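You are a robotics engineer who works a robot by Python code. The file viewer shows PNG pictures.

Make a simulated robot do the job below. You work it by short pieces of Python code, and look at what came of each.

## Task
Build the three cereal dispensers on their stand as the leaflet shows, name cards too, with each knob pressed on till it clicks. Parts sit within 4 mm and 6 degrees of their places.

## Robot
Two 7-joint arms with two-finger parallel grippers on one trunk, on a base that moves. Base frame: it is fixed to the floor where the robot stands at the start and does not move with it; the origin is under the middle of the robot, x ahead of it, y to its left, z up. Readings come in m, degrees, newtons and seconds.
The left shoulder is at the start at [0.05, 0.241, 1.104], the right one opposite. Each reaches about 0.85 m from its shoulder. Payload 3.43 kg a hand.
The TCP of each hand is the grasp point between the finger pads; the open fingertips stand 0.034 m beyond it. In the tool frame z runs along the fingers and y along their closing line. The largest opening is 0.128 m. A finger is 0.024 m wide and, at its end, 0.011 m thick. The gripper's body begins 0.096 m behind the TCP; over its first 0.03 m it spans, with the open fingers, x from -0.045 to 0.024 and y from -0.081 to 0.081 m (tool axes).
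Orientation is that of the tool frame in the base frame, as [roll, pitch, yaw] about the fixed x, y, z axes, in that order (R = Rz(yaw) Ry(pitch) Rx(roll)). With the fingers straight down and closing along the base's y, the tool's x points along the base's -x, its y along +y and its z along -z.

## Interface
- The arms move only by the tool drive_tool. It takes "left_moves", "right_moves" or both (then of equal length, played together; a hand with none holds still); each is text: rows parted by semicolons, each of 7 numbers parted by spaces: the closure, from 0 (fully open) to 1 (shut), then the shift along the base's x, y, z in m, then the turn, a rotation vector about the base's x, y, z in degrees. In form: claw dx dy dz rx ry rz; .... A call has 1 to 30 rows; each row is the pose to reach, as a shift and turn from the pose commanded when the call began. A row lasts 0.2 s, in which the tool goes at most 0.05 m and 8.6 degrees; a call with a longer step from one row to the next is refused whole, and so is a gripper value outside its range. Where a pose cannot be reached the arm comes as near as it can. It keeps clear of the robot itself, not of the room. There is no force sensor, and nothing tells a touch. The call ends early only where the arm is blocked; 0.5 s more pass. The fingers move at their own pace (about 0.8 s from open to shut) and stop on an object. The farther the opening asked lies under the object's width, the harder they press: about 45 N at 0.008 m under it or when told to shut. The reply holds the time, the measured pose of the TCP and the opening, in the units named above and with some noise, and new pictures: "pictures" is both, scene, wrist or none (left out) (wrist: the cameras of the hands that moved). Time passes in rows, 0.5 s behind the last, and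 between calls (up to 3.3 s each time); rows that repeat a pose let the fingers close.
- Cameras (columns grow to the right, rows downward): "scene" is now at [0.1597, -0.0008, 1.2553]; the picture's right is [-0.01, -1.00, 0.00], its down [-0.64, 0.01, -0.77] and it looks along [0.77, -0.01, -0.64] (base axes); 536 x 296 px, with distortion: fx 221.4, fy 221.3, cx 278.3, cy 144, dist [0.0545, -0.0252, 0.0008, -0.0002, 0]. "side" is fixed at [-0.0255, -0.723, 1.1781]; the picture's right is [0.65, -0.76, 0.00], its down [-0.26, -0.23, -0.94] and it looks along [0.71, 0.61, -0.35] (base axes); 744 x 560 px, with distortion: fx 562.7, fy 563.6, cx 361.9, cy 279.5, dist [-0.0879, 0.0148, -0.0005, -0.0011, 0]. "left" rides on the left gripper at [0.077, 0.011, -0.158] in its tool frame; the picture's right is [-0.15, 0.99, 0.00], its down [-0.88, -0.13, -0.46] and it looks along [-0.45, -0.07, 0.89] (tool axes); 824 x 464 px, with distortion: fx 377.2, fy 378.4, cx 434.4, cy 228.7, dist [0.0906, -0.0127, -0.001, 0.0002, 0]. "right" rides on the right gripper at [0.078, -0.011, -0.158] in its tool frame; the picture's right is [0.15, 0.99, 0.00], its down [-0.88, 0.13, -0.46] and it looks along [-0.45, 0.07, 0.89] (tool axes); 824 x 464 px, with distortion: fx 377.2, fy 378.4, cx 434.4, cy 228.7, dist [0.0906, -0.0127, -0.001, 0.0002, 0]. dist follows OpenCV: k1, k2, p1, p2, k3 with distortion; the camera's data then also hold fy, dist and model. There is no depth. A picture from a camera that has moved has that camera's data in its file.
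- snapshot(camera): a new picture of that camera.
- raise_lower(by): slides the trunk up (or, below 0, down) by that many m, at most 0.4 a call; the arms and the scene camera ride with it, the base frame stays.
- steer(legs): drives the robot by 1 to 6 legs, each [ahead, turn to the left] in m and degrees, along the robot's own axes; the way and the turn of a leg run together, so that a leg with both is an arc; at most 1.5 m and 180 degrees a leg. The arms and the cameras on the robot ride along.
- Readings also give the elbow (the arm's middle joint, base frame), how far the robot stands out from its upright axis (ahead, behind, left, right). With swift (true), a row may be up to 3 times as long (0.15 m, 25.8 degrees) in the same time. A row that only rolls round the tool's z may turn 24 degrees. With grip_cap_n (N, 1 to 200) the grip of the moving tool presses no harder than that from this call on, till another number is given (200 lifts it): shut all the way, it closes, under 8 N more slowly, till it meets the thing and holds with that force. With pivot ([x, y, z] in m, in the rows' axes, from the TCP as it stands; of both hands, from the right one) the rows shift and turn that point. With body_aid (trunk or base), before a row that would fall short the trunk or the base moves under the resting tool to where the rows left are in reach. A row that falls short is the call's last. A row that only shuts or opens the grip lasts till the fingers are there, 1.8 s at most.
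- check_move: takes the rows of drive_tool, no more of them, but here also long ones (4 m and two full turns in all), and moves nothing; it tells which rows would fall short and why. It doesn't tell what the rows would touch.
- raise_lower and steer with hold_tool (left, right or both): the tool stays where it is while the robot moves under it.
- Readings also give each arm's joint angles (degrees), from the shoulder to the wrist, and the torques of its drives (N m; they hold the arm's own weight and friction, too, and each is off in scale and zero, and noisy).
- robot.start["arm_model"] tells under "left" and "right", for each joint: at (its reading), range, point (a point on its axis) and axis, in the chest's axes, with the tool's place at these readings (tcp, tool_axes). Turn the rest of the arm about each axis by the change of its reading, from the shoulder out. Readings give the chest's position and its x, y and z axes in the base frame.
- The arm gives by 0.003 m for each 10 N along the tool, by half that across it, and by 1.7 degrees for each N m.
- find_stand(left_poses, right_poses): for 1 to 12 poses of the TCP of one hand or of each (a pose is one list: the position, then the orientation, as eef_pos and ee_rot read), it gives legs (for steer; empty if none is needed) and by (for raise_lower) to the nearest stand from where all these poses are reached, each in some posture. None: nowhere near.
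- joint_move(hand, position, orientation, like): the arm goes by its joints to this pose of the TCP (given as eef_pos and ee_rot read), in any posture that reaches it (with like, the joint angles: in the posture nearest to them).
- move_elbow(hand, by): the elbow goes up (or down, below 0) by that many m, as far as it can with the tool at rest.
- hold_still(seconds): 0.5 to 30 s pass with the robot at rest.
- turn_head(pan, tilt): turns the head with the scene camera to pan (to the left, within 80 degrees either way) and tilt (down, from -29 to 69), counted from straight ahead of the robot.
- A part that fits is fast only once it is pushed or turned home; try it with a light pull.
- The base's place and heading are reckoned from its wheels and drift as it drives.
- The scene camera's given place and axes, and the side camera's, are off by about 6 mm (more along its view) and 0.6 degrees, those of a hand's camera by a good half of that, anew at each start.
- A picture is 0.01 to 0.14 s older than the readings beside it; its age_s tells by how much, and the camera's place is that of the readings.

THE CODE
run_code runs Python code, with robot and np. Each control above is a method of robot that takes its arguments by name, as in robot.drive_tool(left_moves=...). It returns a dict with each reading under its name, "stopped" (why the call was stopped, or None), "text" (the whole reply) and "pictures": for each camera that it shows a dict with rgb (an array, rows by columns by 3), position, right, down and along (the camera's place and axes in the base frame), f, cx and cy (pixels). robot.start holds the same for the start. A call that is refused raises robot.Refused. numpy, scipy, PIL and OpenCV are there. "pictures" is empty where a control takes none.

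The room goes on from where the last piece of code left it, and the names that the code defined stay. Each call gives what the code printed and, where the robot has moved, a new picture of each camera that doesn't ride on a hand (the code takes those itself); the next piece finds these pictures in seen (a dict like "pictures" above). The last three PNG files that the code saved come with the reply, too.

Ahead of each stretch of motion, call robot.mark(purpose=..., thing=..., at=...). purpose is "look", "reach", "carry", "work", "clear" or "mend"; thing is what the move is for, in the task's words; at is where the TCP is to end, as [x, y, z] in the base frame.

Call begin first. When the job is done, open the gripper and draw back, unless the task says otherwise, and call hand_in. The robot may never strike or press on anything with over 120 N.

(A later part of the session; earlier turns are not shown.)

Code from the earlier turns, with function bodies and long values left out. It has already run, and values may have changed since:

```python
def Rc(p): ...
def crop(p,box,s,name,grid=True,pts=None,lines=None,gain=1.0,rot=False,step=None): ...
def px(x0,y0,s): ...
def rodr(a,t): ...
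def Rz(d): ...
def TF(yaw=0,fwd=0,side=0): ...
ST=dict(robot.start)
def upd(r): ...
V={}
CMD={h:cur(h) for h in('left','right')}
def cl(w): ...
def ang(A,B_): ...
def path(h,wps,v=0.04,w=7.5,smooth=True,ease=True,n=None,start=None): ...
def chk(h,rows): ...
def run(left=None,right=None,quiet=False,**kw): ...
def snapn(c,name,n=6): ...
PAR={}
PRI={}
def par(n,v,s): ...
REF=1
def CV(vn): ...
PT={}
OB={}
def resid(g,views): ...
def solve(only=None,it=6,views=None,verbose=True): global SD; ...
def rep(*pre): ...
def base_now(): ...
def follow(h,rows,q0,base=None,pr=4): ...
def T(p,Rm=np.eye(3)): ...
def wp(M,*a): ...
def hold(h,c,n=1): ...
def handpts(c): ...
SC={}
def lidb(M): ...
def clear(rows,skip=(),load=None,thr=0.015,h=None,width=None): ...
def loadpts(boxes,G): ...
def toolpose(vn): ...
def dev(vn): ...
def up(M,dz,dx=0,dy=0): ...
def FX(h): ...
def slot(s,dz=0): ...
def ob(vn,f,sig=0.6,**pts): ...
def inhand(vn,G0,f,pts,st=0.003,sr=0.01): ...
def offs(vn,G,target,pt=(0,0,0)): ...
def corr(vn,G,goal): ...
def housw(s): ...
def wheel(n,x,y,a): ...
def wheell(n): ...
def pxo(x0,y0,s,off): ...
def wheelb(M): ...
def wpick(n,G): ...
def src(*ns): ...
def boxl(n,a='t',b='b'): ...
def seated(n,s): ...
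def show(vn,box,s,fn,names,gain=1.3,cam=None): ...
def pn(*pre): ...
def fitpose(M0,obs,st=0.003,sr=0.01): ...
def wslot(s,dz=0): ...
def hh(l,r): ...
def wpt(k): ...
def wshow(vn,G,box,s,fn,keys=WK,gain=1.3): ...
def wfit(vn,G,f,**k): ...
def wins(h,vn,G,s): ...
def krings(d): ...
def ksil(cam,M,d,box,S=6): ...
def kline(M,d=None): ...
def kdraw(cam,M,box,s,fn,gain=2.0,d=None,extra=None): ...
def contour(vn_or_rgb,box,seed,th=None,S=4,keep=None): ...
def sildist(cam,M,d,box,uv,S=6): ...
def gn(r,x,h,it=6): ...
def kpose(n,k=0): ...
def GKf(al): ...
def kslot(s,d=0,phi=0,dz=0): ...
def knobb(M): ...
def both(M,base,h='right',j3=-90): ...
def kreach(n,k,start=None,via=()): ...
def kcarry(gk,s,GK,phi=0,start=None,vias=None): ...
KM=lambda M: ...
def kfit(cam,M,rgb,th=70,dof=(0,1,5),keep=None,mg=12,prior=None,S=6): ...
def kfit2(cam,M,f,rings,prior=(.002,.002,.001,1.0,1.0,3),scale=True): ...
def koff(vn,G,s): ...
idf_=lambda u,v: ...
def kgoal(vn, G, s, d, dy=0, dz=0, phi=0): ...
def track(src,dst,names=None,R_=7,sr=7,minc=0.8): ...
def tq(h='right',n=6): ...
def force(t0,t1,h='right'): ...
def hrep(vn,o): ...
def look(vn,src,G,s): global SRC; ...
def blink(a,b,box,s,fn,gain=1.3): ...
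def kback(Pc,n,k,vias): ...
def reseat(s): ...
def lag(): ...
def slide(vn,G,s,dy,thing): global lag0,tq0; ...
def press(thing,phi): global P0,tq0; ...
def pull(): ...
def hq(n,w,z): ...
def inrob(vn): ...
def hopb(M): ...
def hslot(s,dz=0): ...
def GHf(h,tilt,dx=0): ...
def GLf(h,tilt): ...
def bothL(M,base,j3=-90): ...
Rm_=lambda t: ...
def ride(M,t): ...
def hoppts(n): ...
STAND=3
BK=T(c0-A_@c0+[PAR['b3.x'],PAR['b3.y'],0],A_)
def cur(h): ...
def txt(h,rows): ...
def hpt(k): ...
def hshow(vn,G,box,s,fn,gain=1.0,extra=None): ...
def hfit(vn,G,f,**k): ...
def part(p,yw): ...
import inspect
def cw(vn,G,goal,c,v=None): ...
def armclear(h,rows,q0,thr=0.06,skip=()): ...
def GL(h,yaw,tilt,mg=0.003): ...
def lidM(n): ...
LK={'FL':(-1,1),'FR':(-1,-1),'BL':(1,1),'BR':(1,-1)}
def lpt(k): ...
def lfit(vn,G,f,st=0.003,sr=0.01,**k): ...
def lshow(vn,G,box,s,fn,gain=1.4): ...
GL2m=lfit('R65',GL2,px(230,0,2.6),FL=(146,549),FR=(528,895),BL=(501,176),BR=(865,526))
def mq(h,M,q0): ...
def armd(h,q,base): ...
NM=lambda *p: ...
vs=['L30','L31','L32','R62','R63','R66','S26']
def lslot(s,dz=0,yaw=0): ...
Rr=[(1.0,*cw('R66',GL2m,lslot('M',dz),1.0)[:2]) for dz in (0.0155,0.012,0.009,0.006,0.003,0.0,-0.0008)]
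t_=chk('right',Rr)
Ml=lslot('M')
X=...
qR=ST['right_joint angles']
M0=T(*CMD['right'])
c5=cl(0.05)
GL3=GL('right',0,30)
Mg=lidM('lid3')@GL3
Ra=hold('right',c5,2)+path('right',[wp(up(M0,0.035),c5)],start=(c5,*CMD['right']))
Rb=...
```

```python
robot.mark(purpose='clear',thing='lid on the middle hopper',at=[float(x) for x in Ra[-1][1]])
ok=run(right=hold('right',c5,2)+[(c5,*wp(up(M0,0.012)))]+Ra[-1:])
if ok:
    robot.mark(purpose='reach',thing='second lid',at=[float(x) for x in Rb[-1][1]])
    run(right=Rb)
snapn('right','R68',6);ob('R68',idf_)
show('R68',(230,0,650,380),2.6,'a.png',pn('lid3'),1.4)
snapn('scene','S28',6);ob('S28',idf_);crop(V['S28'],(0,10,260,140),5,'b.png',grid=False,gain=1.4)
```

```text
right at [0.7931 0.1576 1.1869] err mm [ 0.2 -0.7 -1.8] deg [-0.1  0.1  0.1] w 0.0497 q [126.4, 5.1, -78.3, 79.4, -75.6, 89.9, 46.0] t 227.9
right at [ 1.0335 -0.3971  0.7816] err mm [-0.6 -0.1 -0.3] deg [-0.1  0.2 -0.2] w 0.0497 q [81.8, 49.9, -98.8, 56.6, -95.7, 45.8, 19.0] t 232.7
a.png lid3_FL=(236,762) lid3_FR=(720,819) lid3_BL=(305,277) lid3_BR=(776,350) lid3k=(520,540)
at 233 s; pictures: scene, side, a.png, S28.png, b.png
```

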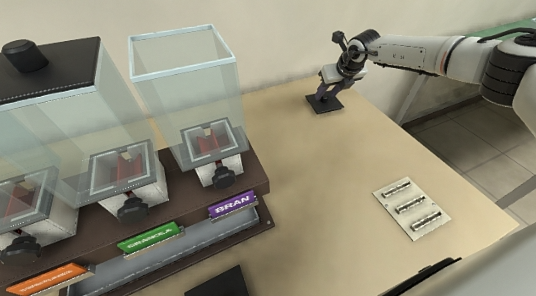

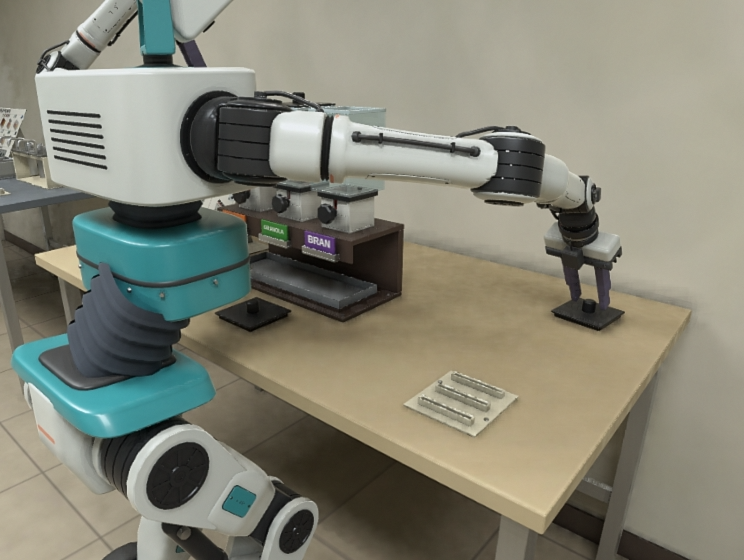

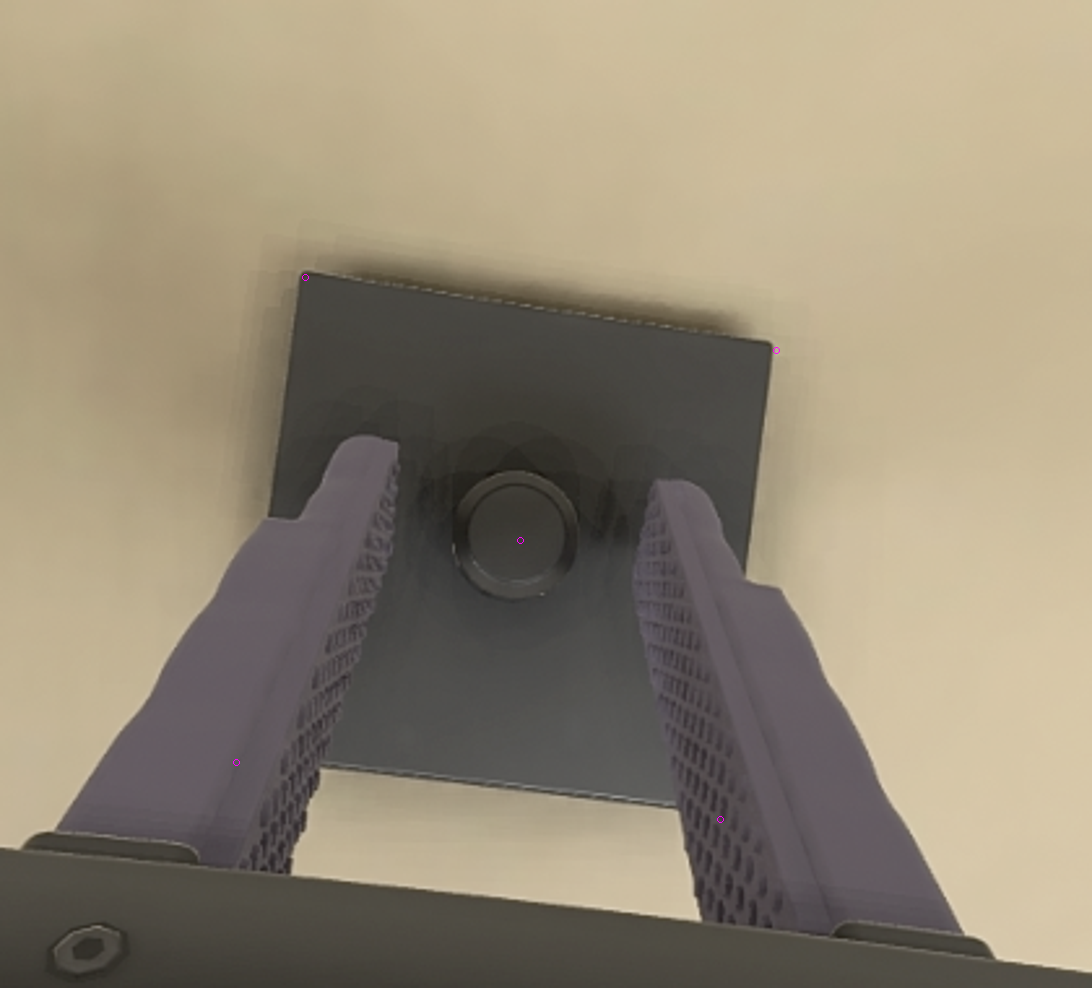

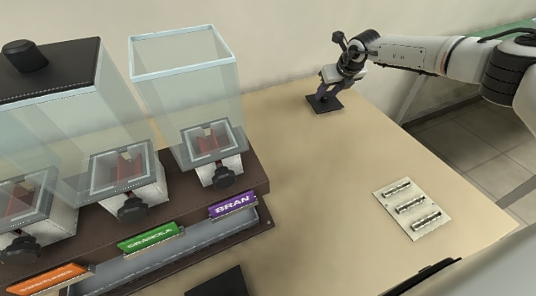

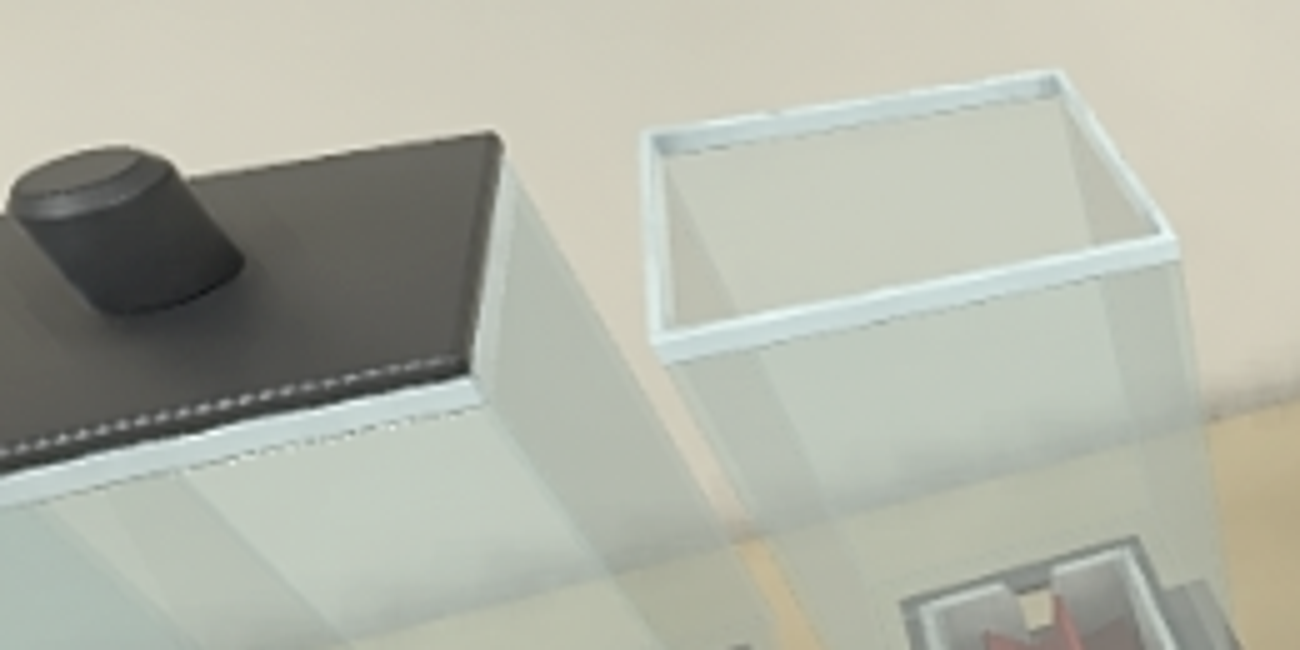

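```python
ob('R68',px(230,0,2.6),0.5,lid3_BL=(301,271),lid3_BR=(773,343),lid3k=(516,535))
solve(only=['R68'],views=['R68']);dev('R68');offs('R68',GL3,lidM('lid3'))
Mc=corr('R68',GL3,lidM('lid3'))
Ra=[(c5,*wp(up(Mc,0.004))),(cl(0.042),*wp(Mc))]+[(1.0,*wp(Mc))]*4
Rb=path('right',[wp(up(Mc,0.025,-0.002),1.0,0.03),wp(up(Mc,0.12,-0.02,0.035),1.0)],start=Ra[-1])
t_=chk('right',Ra+Rb);print(t_)
if 'every' in t_:
    robot.mark(purpose='reach',thing='second lid',at=[float(x) for x in Ra[-1][1]])
    ok=run(right=Ra,grip_cap_n=30)
    if ok and 0.02<ST['right_grip_width']<0.028:
        robot.mark(purpose='carry',thing='second lid to the right hopper',at=[float(x) for x in Rb[-1][1]])
        run(right=Rb)
snapn('right','R69',6);ob('R69',idf_)
lshow('R69',GL3,(280,80,580,340),3.8,'a.png')
```

```text
R68 rms 0.35 []
true - commanded mm [ 0.3 -0.3 -1.5] deg [ 0.03  0.24 -0.1 ]
R68 part point in target frame mm [ 0.2 -0.3 10.4] deg [-0.    0.24 -0.1 ]
every row is in reach
right at [ 1.0342 -0.3977  0.7699] err mm [ 0.3 -0.9 -1.5] deg [-0.1  0.  -0.2] w 0.0247 q [80.5, 49.6, -99.0, 56.3, -96.3, 44.1, 19.6] t 234.8
right at [ 1.0143 -0.3625  0.8907] err mm [ 0.5 -0.8 -0.7] deg [-0.1  0.  -0.3] w 0.0247 q [94.9, 56.0, -99.0, 74.0, -100.5, 59.2, 29.5] t 236.3
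a.png FL=(133,810) FR=(878,899) BL=(240,63) BR=(964,177) k=(571,467)
at 236 s; pictures: scene, side, R69.png, a.png
```

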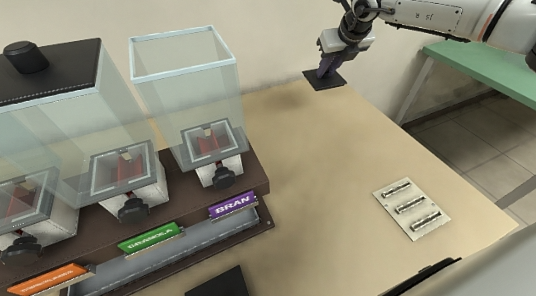

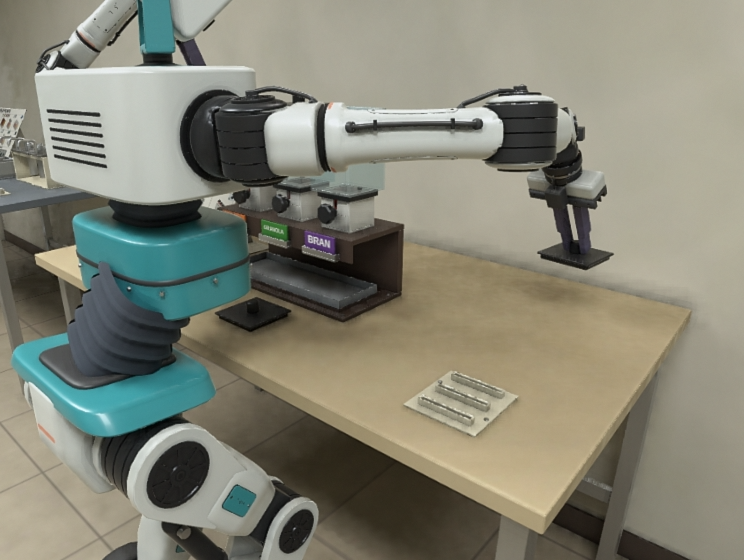

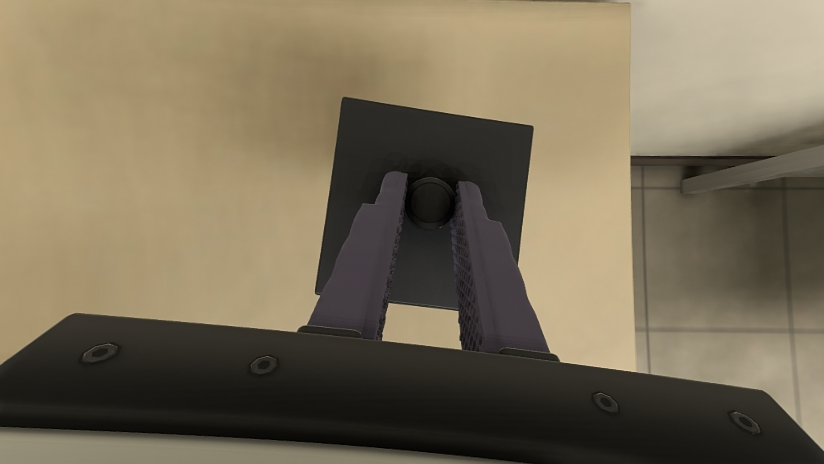

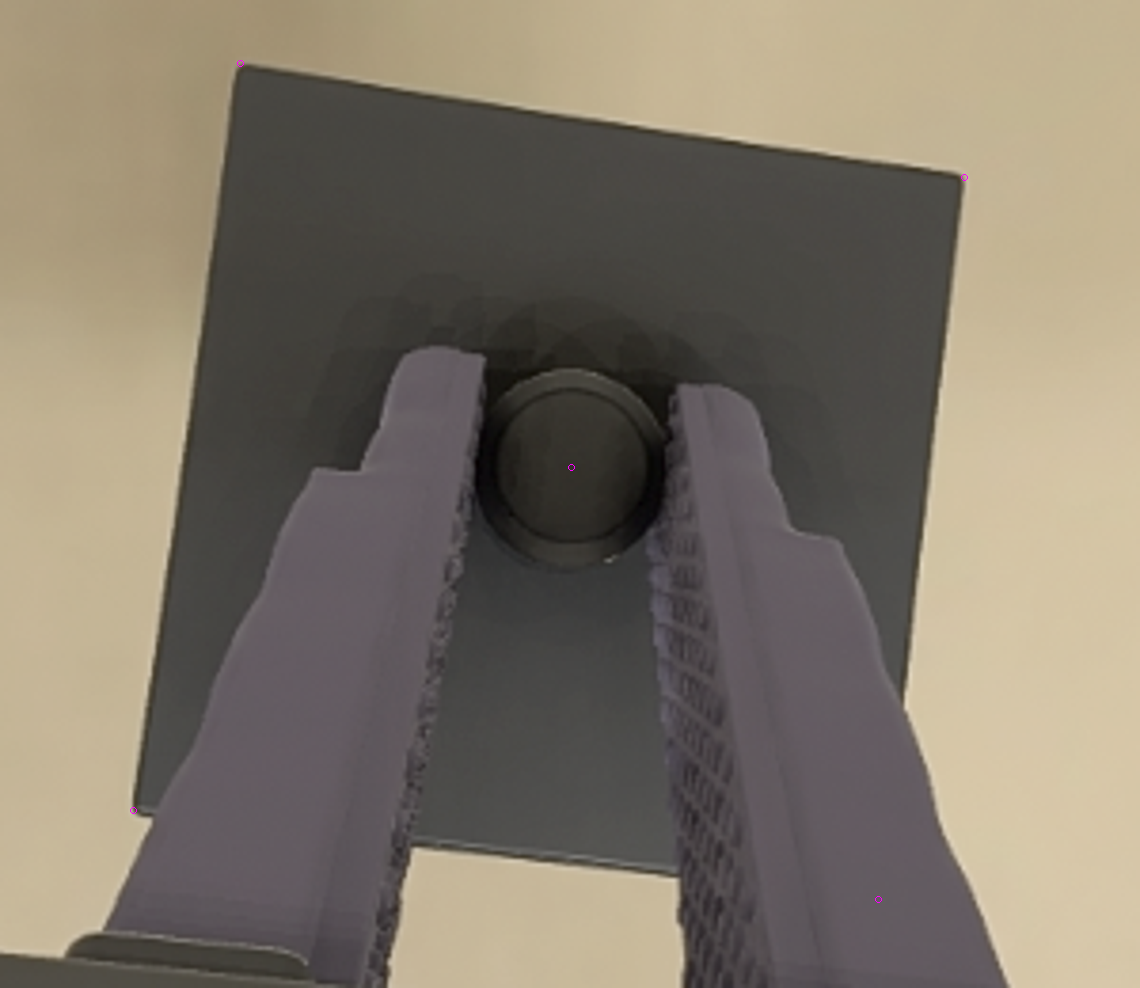

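```python
GL3m=inhand('R69',GL3,px(280,80,3.8),[(lpt('FL'),(132,815)),(lpt('BL'),(237,62)),(lpt('BR'),(966,175)),((0,0,0.0222),(571,465))],0.002,0.004)
SC.pop('lid3')
import types
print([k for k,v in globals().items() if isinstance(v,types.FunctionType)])
b0=base_now();print(b0)
for back in(0.10,0.12):
  base=(b0[0]-back,b0[1]-back*0.014,*b0[2:])
  for yaw,tilt in[(-30,15),(-45,15),(-60,15),(-45,20),(-60,20),(-75,20)]:
    G=GL('left',yaw,tilt);q0=np.radians(ST['left_joint angles'])
    qa,ea,ma=mq('left',lidM('lid1b')@G,q0);qb,eb,mb=mq('left',lslot('L',0.035)@G,q0);P,d=armd('left',qa,base)
    Mp=lidM('lid1b')@G;Xw=np.vstack(handpts(c5))@Mp[:3,:3].T+Mp[:3,3]
    print(back,yaw,tilt,'pick',np.degrees(qa).round(),'%.3f %.0f'%(ea,ma),'d %.3f'%d,'hand xmax %.3f'%Xw[:,0].max(),'| place',np.degrees(qb).round(),'%.3f %.0f'%(eb,mb))
  qb,eb,mb=mq('right',lslot('R',0.04)@GL3m,np.radians(ST['right_joint angles']));print('right',np.degrees(qb).round(),eb,mb)
for n in('knob1','knob2','knob3','gr','stand'): print(n,[(b[0][:3,3].round(3),b[1].round(3)) for b in SC[n]])
```

```text
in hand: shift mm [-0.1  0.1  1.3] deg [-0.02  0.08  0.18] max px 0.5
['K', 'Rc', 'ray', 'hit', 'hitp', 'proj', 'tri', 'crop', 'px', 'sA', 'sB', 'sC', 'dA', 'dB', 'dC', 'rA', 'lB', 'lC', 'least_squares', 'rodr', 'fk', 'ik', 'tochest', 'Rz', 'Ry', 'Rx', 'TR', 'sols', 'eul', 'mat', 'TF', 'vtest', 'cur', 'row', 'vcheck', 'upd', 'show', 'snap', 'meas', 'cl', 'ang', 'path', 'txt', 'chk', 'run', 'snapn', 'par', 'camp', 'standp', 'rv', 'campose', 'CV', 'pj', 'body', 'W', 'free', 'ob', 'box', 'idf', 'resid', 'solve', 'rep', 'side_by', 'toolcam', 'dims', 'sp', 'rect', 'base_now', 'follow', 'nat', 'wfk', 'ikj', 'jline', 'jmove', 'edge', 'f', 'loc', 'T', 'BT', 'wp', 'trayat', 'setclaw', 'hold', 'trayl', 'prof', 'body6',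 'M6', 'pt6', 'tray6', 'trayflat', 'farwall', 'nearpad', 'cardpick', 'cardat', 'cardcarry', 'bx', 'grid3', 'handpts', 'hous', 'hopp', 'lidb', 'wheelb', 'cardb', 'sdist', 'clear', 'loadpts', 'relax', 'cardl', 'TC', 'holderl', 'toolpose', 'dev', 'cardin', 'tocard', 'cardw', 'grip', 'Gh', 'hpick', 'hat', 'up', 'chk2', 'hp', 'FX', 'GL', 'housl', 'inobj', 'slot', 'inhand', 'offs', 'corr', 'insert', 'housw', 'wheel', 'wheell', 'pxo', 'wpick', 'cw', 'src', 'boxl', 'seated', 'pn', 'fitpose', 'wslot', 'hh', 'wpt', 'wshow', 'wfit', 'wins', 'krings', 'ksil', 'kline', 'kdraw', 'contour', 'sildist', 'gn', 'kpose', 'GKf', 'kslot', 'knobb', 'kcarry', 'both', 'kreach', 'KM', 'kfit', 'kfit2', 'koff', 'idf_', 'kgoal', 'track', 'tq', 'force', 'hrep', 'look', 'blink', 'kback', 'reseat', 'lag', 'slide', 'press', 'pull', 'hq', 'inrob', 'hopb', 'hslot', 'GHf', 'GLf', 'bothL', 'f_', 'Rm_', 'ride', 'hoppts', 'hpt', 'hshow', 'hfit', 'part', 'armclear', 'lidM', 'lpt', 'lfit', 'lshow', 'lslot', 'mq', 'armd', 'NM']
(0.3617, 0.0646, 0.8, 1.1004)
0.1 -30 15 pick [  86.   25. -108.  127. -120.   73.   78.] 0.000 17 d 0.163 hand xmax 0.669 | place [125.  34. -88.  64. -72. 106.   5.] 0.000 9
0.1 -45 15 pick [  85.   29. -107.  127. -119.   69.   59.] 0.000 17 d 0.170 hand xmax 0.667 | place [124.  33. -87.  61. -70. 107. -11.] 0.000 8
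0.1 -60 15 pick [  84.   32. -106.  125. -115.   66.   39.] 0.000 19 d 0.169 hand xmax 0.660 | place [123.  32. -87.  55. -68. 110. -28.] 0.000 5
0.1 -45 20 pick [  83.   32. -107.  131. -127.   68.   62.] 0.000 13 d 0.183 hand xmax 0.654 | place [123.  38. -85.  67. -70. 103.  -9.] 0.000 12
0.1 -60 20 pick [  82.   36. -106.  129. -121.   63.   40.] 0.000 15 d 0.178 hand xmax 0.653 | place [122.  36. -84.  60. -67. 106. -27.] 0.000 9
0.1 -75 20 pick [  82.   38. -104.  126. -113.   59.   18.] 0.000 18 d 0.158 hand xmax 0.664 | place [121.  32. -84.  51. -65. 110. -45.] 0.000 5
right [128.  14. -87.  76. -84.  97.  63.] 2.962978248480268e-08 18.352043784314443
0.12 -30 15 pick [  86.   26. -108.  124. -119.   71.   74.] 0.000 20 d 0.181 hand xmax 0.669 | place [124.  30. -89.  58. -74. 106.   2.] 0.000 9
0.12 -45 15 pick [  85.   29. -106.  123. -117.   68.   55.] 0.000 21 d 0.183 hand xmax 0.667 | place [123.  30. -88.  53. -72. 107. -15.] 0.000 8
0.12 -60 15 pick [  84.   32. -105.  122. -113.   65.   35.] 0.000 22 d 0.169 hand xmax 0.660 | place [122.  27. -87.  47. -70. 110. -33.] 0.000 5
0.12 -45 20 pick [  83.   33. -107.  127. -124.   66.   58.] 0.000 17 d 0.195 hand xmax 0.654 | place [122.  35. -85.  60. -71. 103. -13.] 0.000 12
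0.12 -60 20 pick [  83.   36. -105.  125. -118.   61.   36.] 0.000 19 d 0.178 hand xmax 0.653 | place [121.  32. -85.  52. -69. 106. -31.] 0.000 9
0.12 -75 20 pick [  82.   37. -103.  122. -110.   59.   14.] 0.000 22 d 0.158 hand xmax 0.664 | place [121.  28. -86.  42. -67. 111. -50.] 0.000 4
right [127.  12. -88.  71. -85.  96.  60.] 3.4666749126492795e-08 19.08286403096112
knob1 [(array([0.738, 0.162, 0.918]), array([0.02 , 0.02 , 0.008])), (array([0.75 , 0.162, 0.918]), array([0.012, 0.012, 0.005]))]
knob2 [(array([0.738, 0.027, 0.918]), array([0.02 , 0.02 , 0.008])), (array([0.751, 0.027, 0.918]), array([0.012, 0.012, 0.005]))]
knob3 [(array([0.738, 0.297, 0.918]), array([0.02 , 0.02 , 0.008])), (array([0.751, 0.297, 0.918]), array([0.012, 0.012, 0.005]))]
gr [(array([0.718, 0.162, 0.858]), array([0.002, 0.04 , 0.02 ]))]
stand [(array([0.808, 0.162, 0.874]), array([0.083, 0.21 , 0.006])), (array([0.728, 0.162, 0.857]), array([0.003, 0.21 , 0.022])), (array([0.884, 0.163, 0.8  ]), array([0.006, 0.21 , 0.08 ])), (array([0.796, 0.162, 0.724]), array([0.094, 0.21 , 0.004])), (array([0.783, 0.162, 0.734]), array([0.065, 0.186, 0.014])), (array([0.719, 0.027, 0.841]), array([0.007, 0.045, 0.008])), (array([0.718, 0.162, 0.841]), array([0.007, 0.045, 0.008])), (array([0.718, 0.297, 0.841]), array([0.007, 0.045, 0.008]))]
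at 236 s; pictures: none, as the robot has not moved
```

```python
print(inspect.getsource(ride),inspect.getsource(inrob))
def baseM():
    x,y,a=ST['robot x, y, heading'];return T([x,y,0],Rz(a))
Bold=BK@baseM();rel={h:np.linalg.inv(Bold)@T(*CMD[h]) for h in('left','right')};print(ST['robot x, y, heading'],ST['chest position'],{h:(cur(h)[0]-CMD[h][0]).round(4) for h in CMD})
robot.mark(purpose='reach',thing='near lid (base backs to give the left elbow room)',at=[0.615,0.40,1.165])
r=upd(robot.steer(legs=[[-0.12,0]]));print(r['text'])
STAND=4
for k,s in(('x',0.003),('y',0.003),('a',0.005)): par('b4.'+k,PAR['b3.'+k],s)
def setBK(k):
    A=rodr((0,0,1),PAR[f'b{k}.a']);c0=np.array([0.7,0.1,0]);return T(c0+[PAR[f'b{k}.x'],PAR[f'b{k}.y'],0]-A@c0,A)
print((setBK(3)-BK).round(5))
snapn('left','L33',6);ob('L33',idf_);snapn('right','R70',6);ob('R70',idf_);snapn('scene','S29',6);ob('S29',idf_)
show('L33',(380,0,824,260),3.2,'a.png',NM('H','st_top','P','lid1b','screw'),1.0)
show('S29',(0,0,380,296),3.4,'b.png',NM('H','st_top','P','lid1b','screw'),1.0)
```

```text
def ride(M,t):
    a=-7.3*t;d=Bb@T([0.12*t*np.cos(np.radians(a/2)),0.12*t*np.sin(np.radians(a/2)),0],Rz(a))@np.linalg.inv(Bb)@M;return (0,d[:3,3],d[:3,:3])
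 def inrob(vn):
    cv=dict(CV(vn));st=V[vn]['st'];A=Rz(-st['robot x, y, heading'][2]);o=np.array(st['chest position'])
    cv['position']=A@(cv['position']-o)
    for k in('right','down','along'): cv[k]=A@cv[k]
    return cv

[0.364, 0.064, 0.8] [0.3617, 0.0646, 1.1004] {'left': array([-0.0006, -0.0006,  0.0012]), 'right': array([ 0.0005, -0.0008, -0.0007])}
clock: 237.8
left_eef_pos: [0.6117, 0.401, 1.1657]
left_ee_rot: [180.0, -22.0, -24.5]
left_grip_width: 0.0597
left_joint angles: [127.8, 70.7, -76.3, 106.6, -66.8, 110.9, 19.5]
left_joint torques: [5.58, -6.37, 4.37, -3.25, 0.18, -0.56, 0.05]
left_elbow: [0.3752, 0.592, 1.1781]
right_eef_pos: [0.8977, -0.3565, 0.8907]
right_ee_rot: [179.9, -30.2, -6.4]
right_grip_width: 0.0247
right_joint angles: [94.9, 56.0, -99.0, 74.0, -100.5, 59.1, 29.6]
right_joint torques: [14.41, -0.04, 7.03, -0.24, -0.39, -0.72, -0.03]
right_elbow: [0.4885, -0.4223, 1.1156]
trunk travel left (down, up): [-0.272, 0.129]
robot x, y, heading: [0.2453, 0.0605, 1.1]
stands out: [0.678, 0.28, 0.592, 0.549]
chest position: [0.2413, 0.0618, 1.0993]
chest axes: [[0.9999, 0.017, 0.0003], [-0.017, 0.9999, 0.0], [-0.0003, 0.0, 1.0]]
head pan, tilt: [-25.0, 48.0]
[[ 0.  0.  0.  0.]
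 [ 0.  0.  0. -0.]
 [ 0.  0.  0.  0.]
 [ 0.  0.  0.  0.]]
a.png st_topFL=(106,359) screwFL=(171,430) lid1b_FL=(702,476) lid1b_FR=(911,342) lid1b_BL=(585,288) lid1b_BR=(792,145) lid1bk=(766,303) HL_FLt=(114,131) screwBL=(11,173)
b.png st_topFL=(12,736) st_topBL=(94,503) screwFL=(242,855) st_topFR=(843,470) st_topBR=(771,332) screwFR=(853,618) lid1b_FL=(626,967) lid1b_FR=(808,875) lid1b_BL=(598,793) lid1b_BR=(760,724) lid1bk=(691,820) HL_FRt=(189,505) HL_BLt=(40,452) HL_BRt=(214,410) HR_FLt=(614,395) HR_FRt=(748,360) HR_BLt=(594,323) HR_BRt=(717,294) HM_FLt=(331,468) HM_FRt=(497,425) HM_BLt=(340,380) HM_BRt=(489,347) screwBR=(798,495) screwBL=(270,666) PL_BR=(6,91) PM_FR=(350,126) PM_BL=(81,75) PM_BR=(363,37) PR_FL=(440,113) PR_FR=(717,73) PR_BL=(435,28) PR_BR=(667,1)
at 238 s; pictures: scene, side, S29.png, a.png, b.png
```

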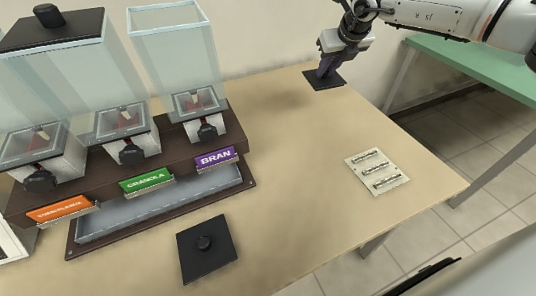

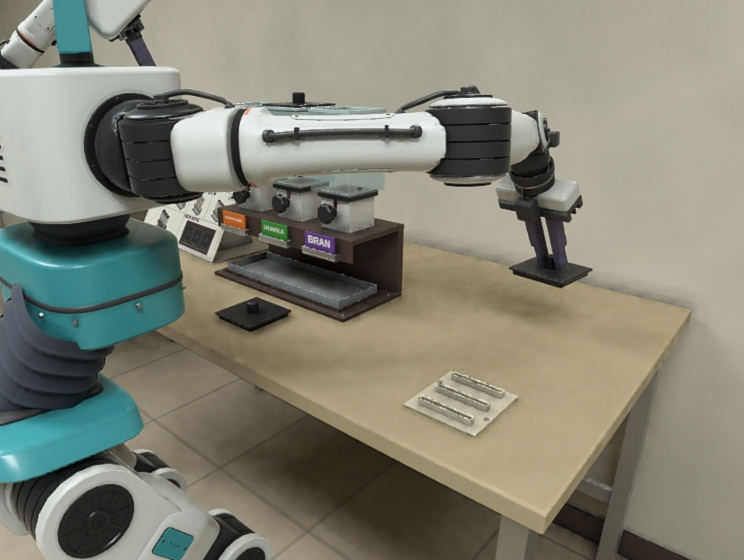

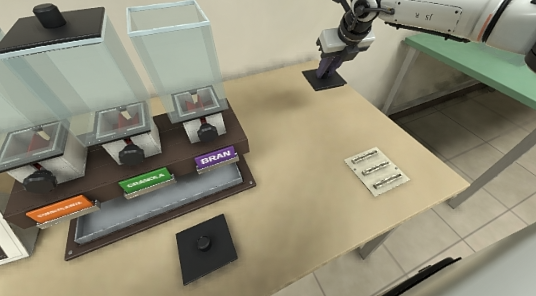

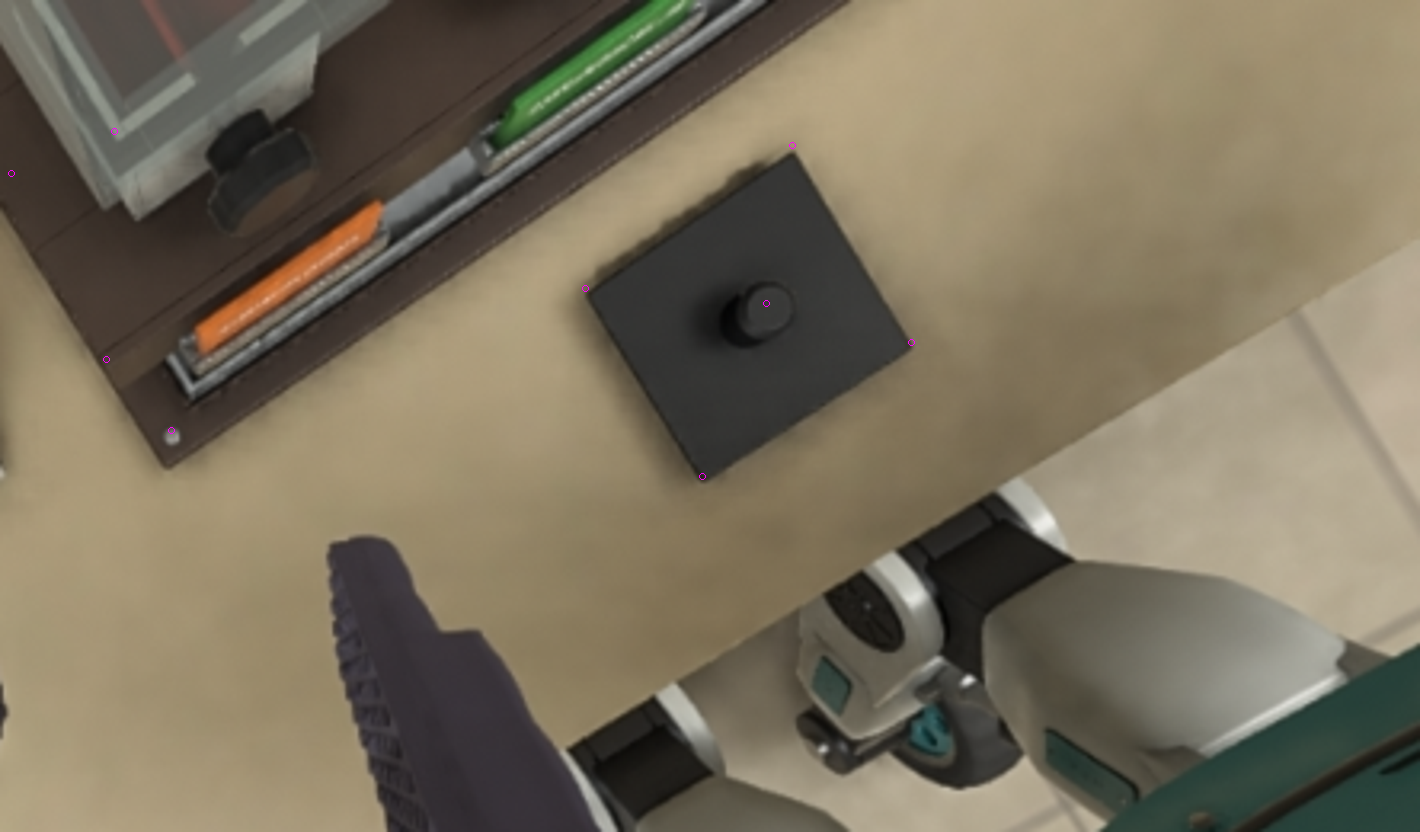

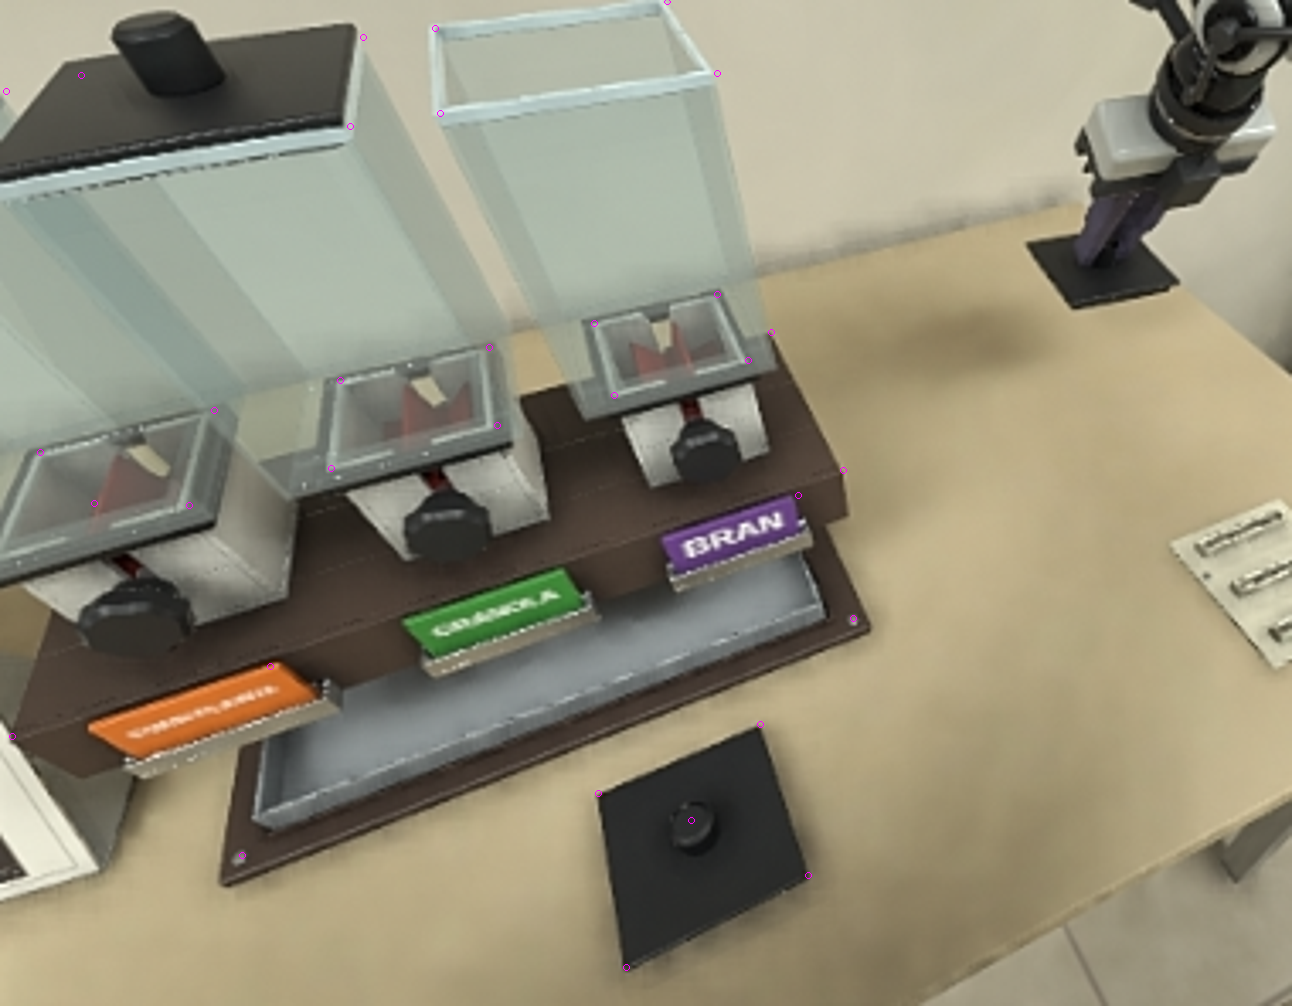

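```python
ob('L33',px(380,0,3.2),0.5,screwFL=(172,436),lid1b_FL=(703,483),lid1b_FR=(914,347),lid1b_BL=(585,295),lid1b_BR=(794,152),HL_FLt=(116,138))
ob('S29',px(0,0,3.4),0.5,screwFL=(239,859),screwFR=(853,621),st_topFR=(842,472),HR_FLt=(613,398),HR_FRt=(747,362),HR_BLt=(593,325),HR_BRt=(716,296),HM_FLt=(329,471),HM_FRt=(495,428),HL_FRt=(187,509),lid1b_FL=(625,971),lid1b_FR=(808,878),lid1b_BL=(597,796),lid1b_BR=(759,726),PR_FL=(435,113),PR_FR=(712,73),PR_BL=(430,27),PM_FR=(344,127))
for i in range(3): PRI[f'S29.t{i}']=(PAR[f'S26.t{i}'],0.0015);PRI[f'S29.r{i}']=(PAR[f'S26.r{i}'],0.003)
solve(only=['L33','S29','b4'],views=['L33','S29']);rep('b4','L33','S29')
BK3=BK.copy();BK=setBK(4)
def rawtool(vn):
    p=V[vn];ot,Rt=np.array(V['TR' if p['cam']=='right' else 'TL']['position']),Rc(V['TR' if p['cam']=='right' else 'TL']).T
    return T(np.array(p['position']),Rc(p).T)@np.linalg.inv(T(ot,Rt))
# the base's motion, from the averaged readings before and after
A=np.array([rawtool('L32')[:3,3],rawtool('R69')[:3,3]]);B=np.array([rawtool('L33')[:3,3],rawtool('R70')[:3,3]])
da=np.degrees(np.arctan2(*(B[0]-B[1])[[1,0]])-np.arctan2(*(A[0]-A[1])[[1,0]]));D=T(B.mean(0)-Rz(da)@A.mean(0),Rz(da));D[2,3]=0;print(da,D[:3,3])
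for h in('left','right'):
    M=BK@D@np.linalg.inv(BK3)@T(*CMD[h]);CMD[h]=(M[:3,3].copy(),M[:3,:3].copy());print(h,CMD[h][0].round(4),((cur(h)[0]-CMD[h][0])*1e3).round(1),ang(cur(h)[1],CMD[h][1]))
qL=ST['left_joint angles'];qR=ST['right_joint angles']
GL1=GL('left',-45,20);Mg=lidM('lid1b')@GL1
Lr=path('left',[wp(T([0.615,0.29,1.08],TF(-36,21)@FX('left')[:3,:3]),c5),wp(up(Mg,0.16,0.005,0.06),c5),wp(up(Mg,0.06,0,0.006),c5),wp(up(Mg,0.012),c5,0.03)])
print(chk('left',Lr),len(Lr));clear(Lr,thr=0.06);armclear('left',Lr,qL,thr=0.12);follow('left',Lr,qL,pr=2)
Mn=T(*CMD['right'])@np.linalg.inv(GL3m);print(Mn[:3,3].round(3))
Rr=path('right',[wp(part([0.87,-0.27,1.03],-5)@GL3m,1.0),wp(part([0.835,-0.14,1.15],-2)@GL3m,1.0),wp(up(lslot('R',0.042),0,0.005,-0.035)@GL3m,1.0,0.035),wp(lslot('R',0.02)@GL3m,1.0,0.02)])
print(chk('right',Rr),len(Rr));clear(Rr,load=loadpts(lidb(np.eye(4)),GL3m),width=0.024,thr=0.04);armclear('right',Rr,qR,thr=0.1);hh(Lr,Rr)
```

```text
L33 rms 0.64 []
S29 rms 0.50 []
b4 .x=1.55(1.10) .y=-2.70(1.02) .a=-0.35(0.11)
L33 .t0=0.34(0.95) .r0=-0.03(0.07) .t1=-0.19(0.93) .r1=-0.06(0.08) .t2=-0.41(0.84) .r2=0.02(0.09)
S29 .t0=0.03(1.14) .r0=0.13(0.07) .t1=-1.23(1.09) .r1=-0.01(0.11) .t2=-0.66(0.64) .r2=-0.04(0.11)
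0.16683269699992764 [-0.1204 -0.0041  0.    ]
left [0.6148 0.3983 1.165 ] [0.3 0.5 0.7] 0.0330399763462419
right [ 0.8962 -0.3625  0.8914] [ 0.3  2.1 -0.7] 0.26628296808515184
every row is in reach 14
clear: fing-lid1 6.2@13.0, fing-table 26.5@13.0
arm: clear end q [  82.   33. -103.  128. -123.   69.   56.]
0 [0.615 0.38  1.153] [128.  70. -79. 109. -66. 107.  20.] e 0.000 [0.15 0.52 0.08]
2 [0.615 0.318 1.105] [125.  67. -82. 118. -66.  97.  24.] e 0.000 [0.16 0.52 0.08]
4 [0.614 0.263 1.052] [119.  62. -85. 126. -70.  88.  29.] e 0.000 [0.19 0.51 0.08]
6 [0.609 0.213 0.991] [112.  56. -89. 132. -79.  80.  36.] e 0.000 [0.23 0.49 0.07]
8 [0.604 0.168 0.927] [104.  47. -93. 134. -92.  73.  43.] e 0.000 [0.27 0.45 0.05]
10 [0.6   0.126 0.857] [  94.   37.  -99.  132. -108.   70.   54.] e 0.000 [0.31 0.41 0.02]
12 [0.599 0.111 0.795] [  85.   33. -103.  129. -120.   69.   56.] e 0.000 [ 0.32  0.4  -0.03]
13 [0.599 0.111 0.783] [  82.   33. -103.  128. -123.   69.   56.] e 0.000 [ 0.32  0.39 -0.04]
[ 0.909 -0.365  0.854]
every row is in reach 17
clear: load-hop3 12.9@16.0, fing-hop3 25.7@16.0, load-hop2 31.1@16.0, load-lid2 29.6@16.0
arm: clear end q [130.  13. -96.  74. -80.  90.  62.]
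hand-hand min mm 214 at row 16
at 238 s; pictures: scene, side
```

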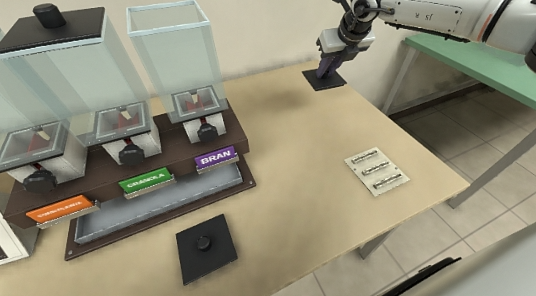

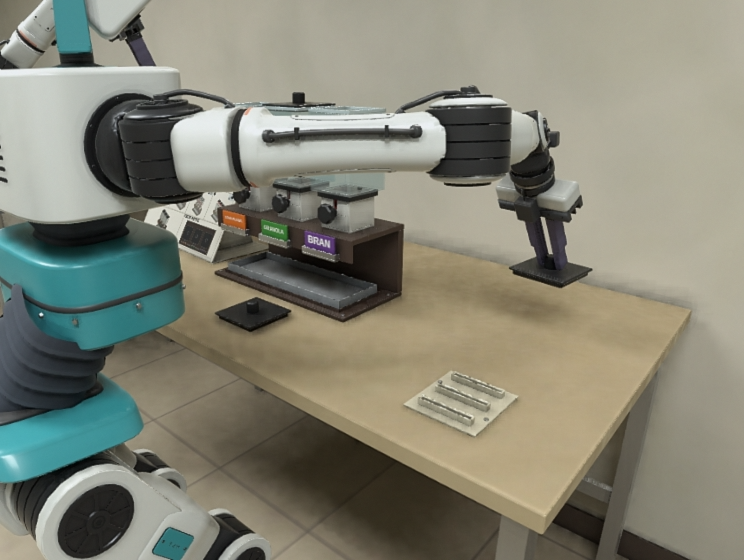

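```python
robot.mark(purpose='carry',thing='second lid to the right hopper (the left hand reaches for the near lid)',at=[float(x) for x in Rr[-1][1]])
run(left=Lr,right=Rr)
snapn('left','L34',6);ob('L34',idf_);snapn('right','R71',6);ob('R71',idf_);snapn('scene','S30',6);ob('S30',idf_)
for k in('FL','FR','BL','BR'):
    PT['LM_'+k]=(lambda g,k=k:np.array([g['LM.x'],g['LM.y'],g['LM.z']])+rodr((0,0,1),g['LM.a'])@np.array([LK[k][0]*g['lw'],LK[k][1]*g['lw'],0]))
PT['LM_k']=lambda g:np.array([g['LM.x'],g['LM.y'],g['LM.z']+0.0222])
par('LM.x',PAR['PM.x'],0.0007);par('LM.y',PAR['PM.y'],0.0007);par('LM.z',PAR['PM.z']+0.004,0.0004);par('LM.a',PAR['PM.a'],0.006)
show('L34',(240,0,660,380),2.6,'a.png',NM('lid1b'),1.4)
show('R71',(0,0,824,464),1.8,'b.png',NM('H','st_top','PL','LM','screw','rack'),1.0)
for i in range(3): PRI[f'S30.t{i}']=(PAR[f'S29.t{i}'],0.0015);PRI[f'S30.r{i}']=(PAR[f'S29.r{i}'],0.003);PAR[f'S30.t{i}']=PAR[f'S29.t{i}'];PAR[f'S30.r{i}']=PAR[f'S29.r{i}']
show('S30',(0,0,260,150),5.5,'c.png',NM('H','PR','PM','LM'),1.2)
```

```text
left at [0.5979 0.1113 0.7838] err mm [-1.   0.7  1.3] deg [ 0.1  0.2 -0.2] w 0.0497 q [86.2, 33.0, -107.0, 128.6, -121.9, 66.0, 58.5] t 241.7
right at [0.7879 0.0297 1.1713] err mm [-0.7  1.  -1.1] deg [ 0.1  0.2 -0.2] w 0.0247 q [124.4, 12.9, -87.3, 74.7, -87.1, 95.0, 62.9] t 241.7
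a.png lid1b_FL=(534,817) lid1b_FR=(812,469) lid1b_BL=(182,557) lid1b_BR=(444,180) lid1bk=(485,520)
b.png st_topFL=(169,470) st_topBL=(213,202) screwFL=(335,479) st_topFR=(849,539) st_topBR=(875,298) screwFR=(806,528) rack_FR=(1221,771) rack_FL=(1087,753) rack_BL=(1097,604) HL_FLt=(141,409) HL_FRt=(307,426) HL_BLt=(166,262) HL_BRt=(329,285) HR_FLt=(680,468) HR_FRt=(813,484) HR_BLt=(697,335) HR_BRt=(828,353) HM_FLt=(427,439) HM_FRt=(572,456) HM_BLt=(447,301) HM_BRt=(590,321) screwBR=(824,370) screwBL=(362,309) PL_FR=(9,468) PL_BR=(71,113) LM_FL=(99,480) LM_FR=(489,519) LM_BL=(162,122) LM_BR=(537,187) LM_k=(284,312)
c.png HL_FRt=(296,819) HL_BLt=(56,733) HL_BRt=(338,664) HR_FLt=(988,639) HR_FRt=(1206,582) HR_BLt=(957,521) HR_BRt=(1157,475) HM_FLt=(528,758) HM_FRt=(798,688) HM_BLt=(544,616) HM_BRt=(785,561) PM_FR=(554,201) PM_BL=(119,120) PM_BR=(578,56) PR_FL=(700,179) PR_FR=(1153,114) PR_BL=(695,42) LM_FR=(545,182) LM_BL=(106,104) LM_BR=(571,40) LM_k=(239,36)
at 242 s; pictures: scene, side, a.png, b.png, c.png
```

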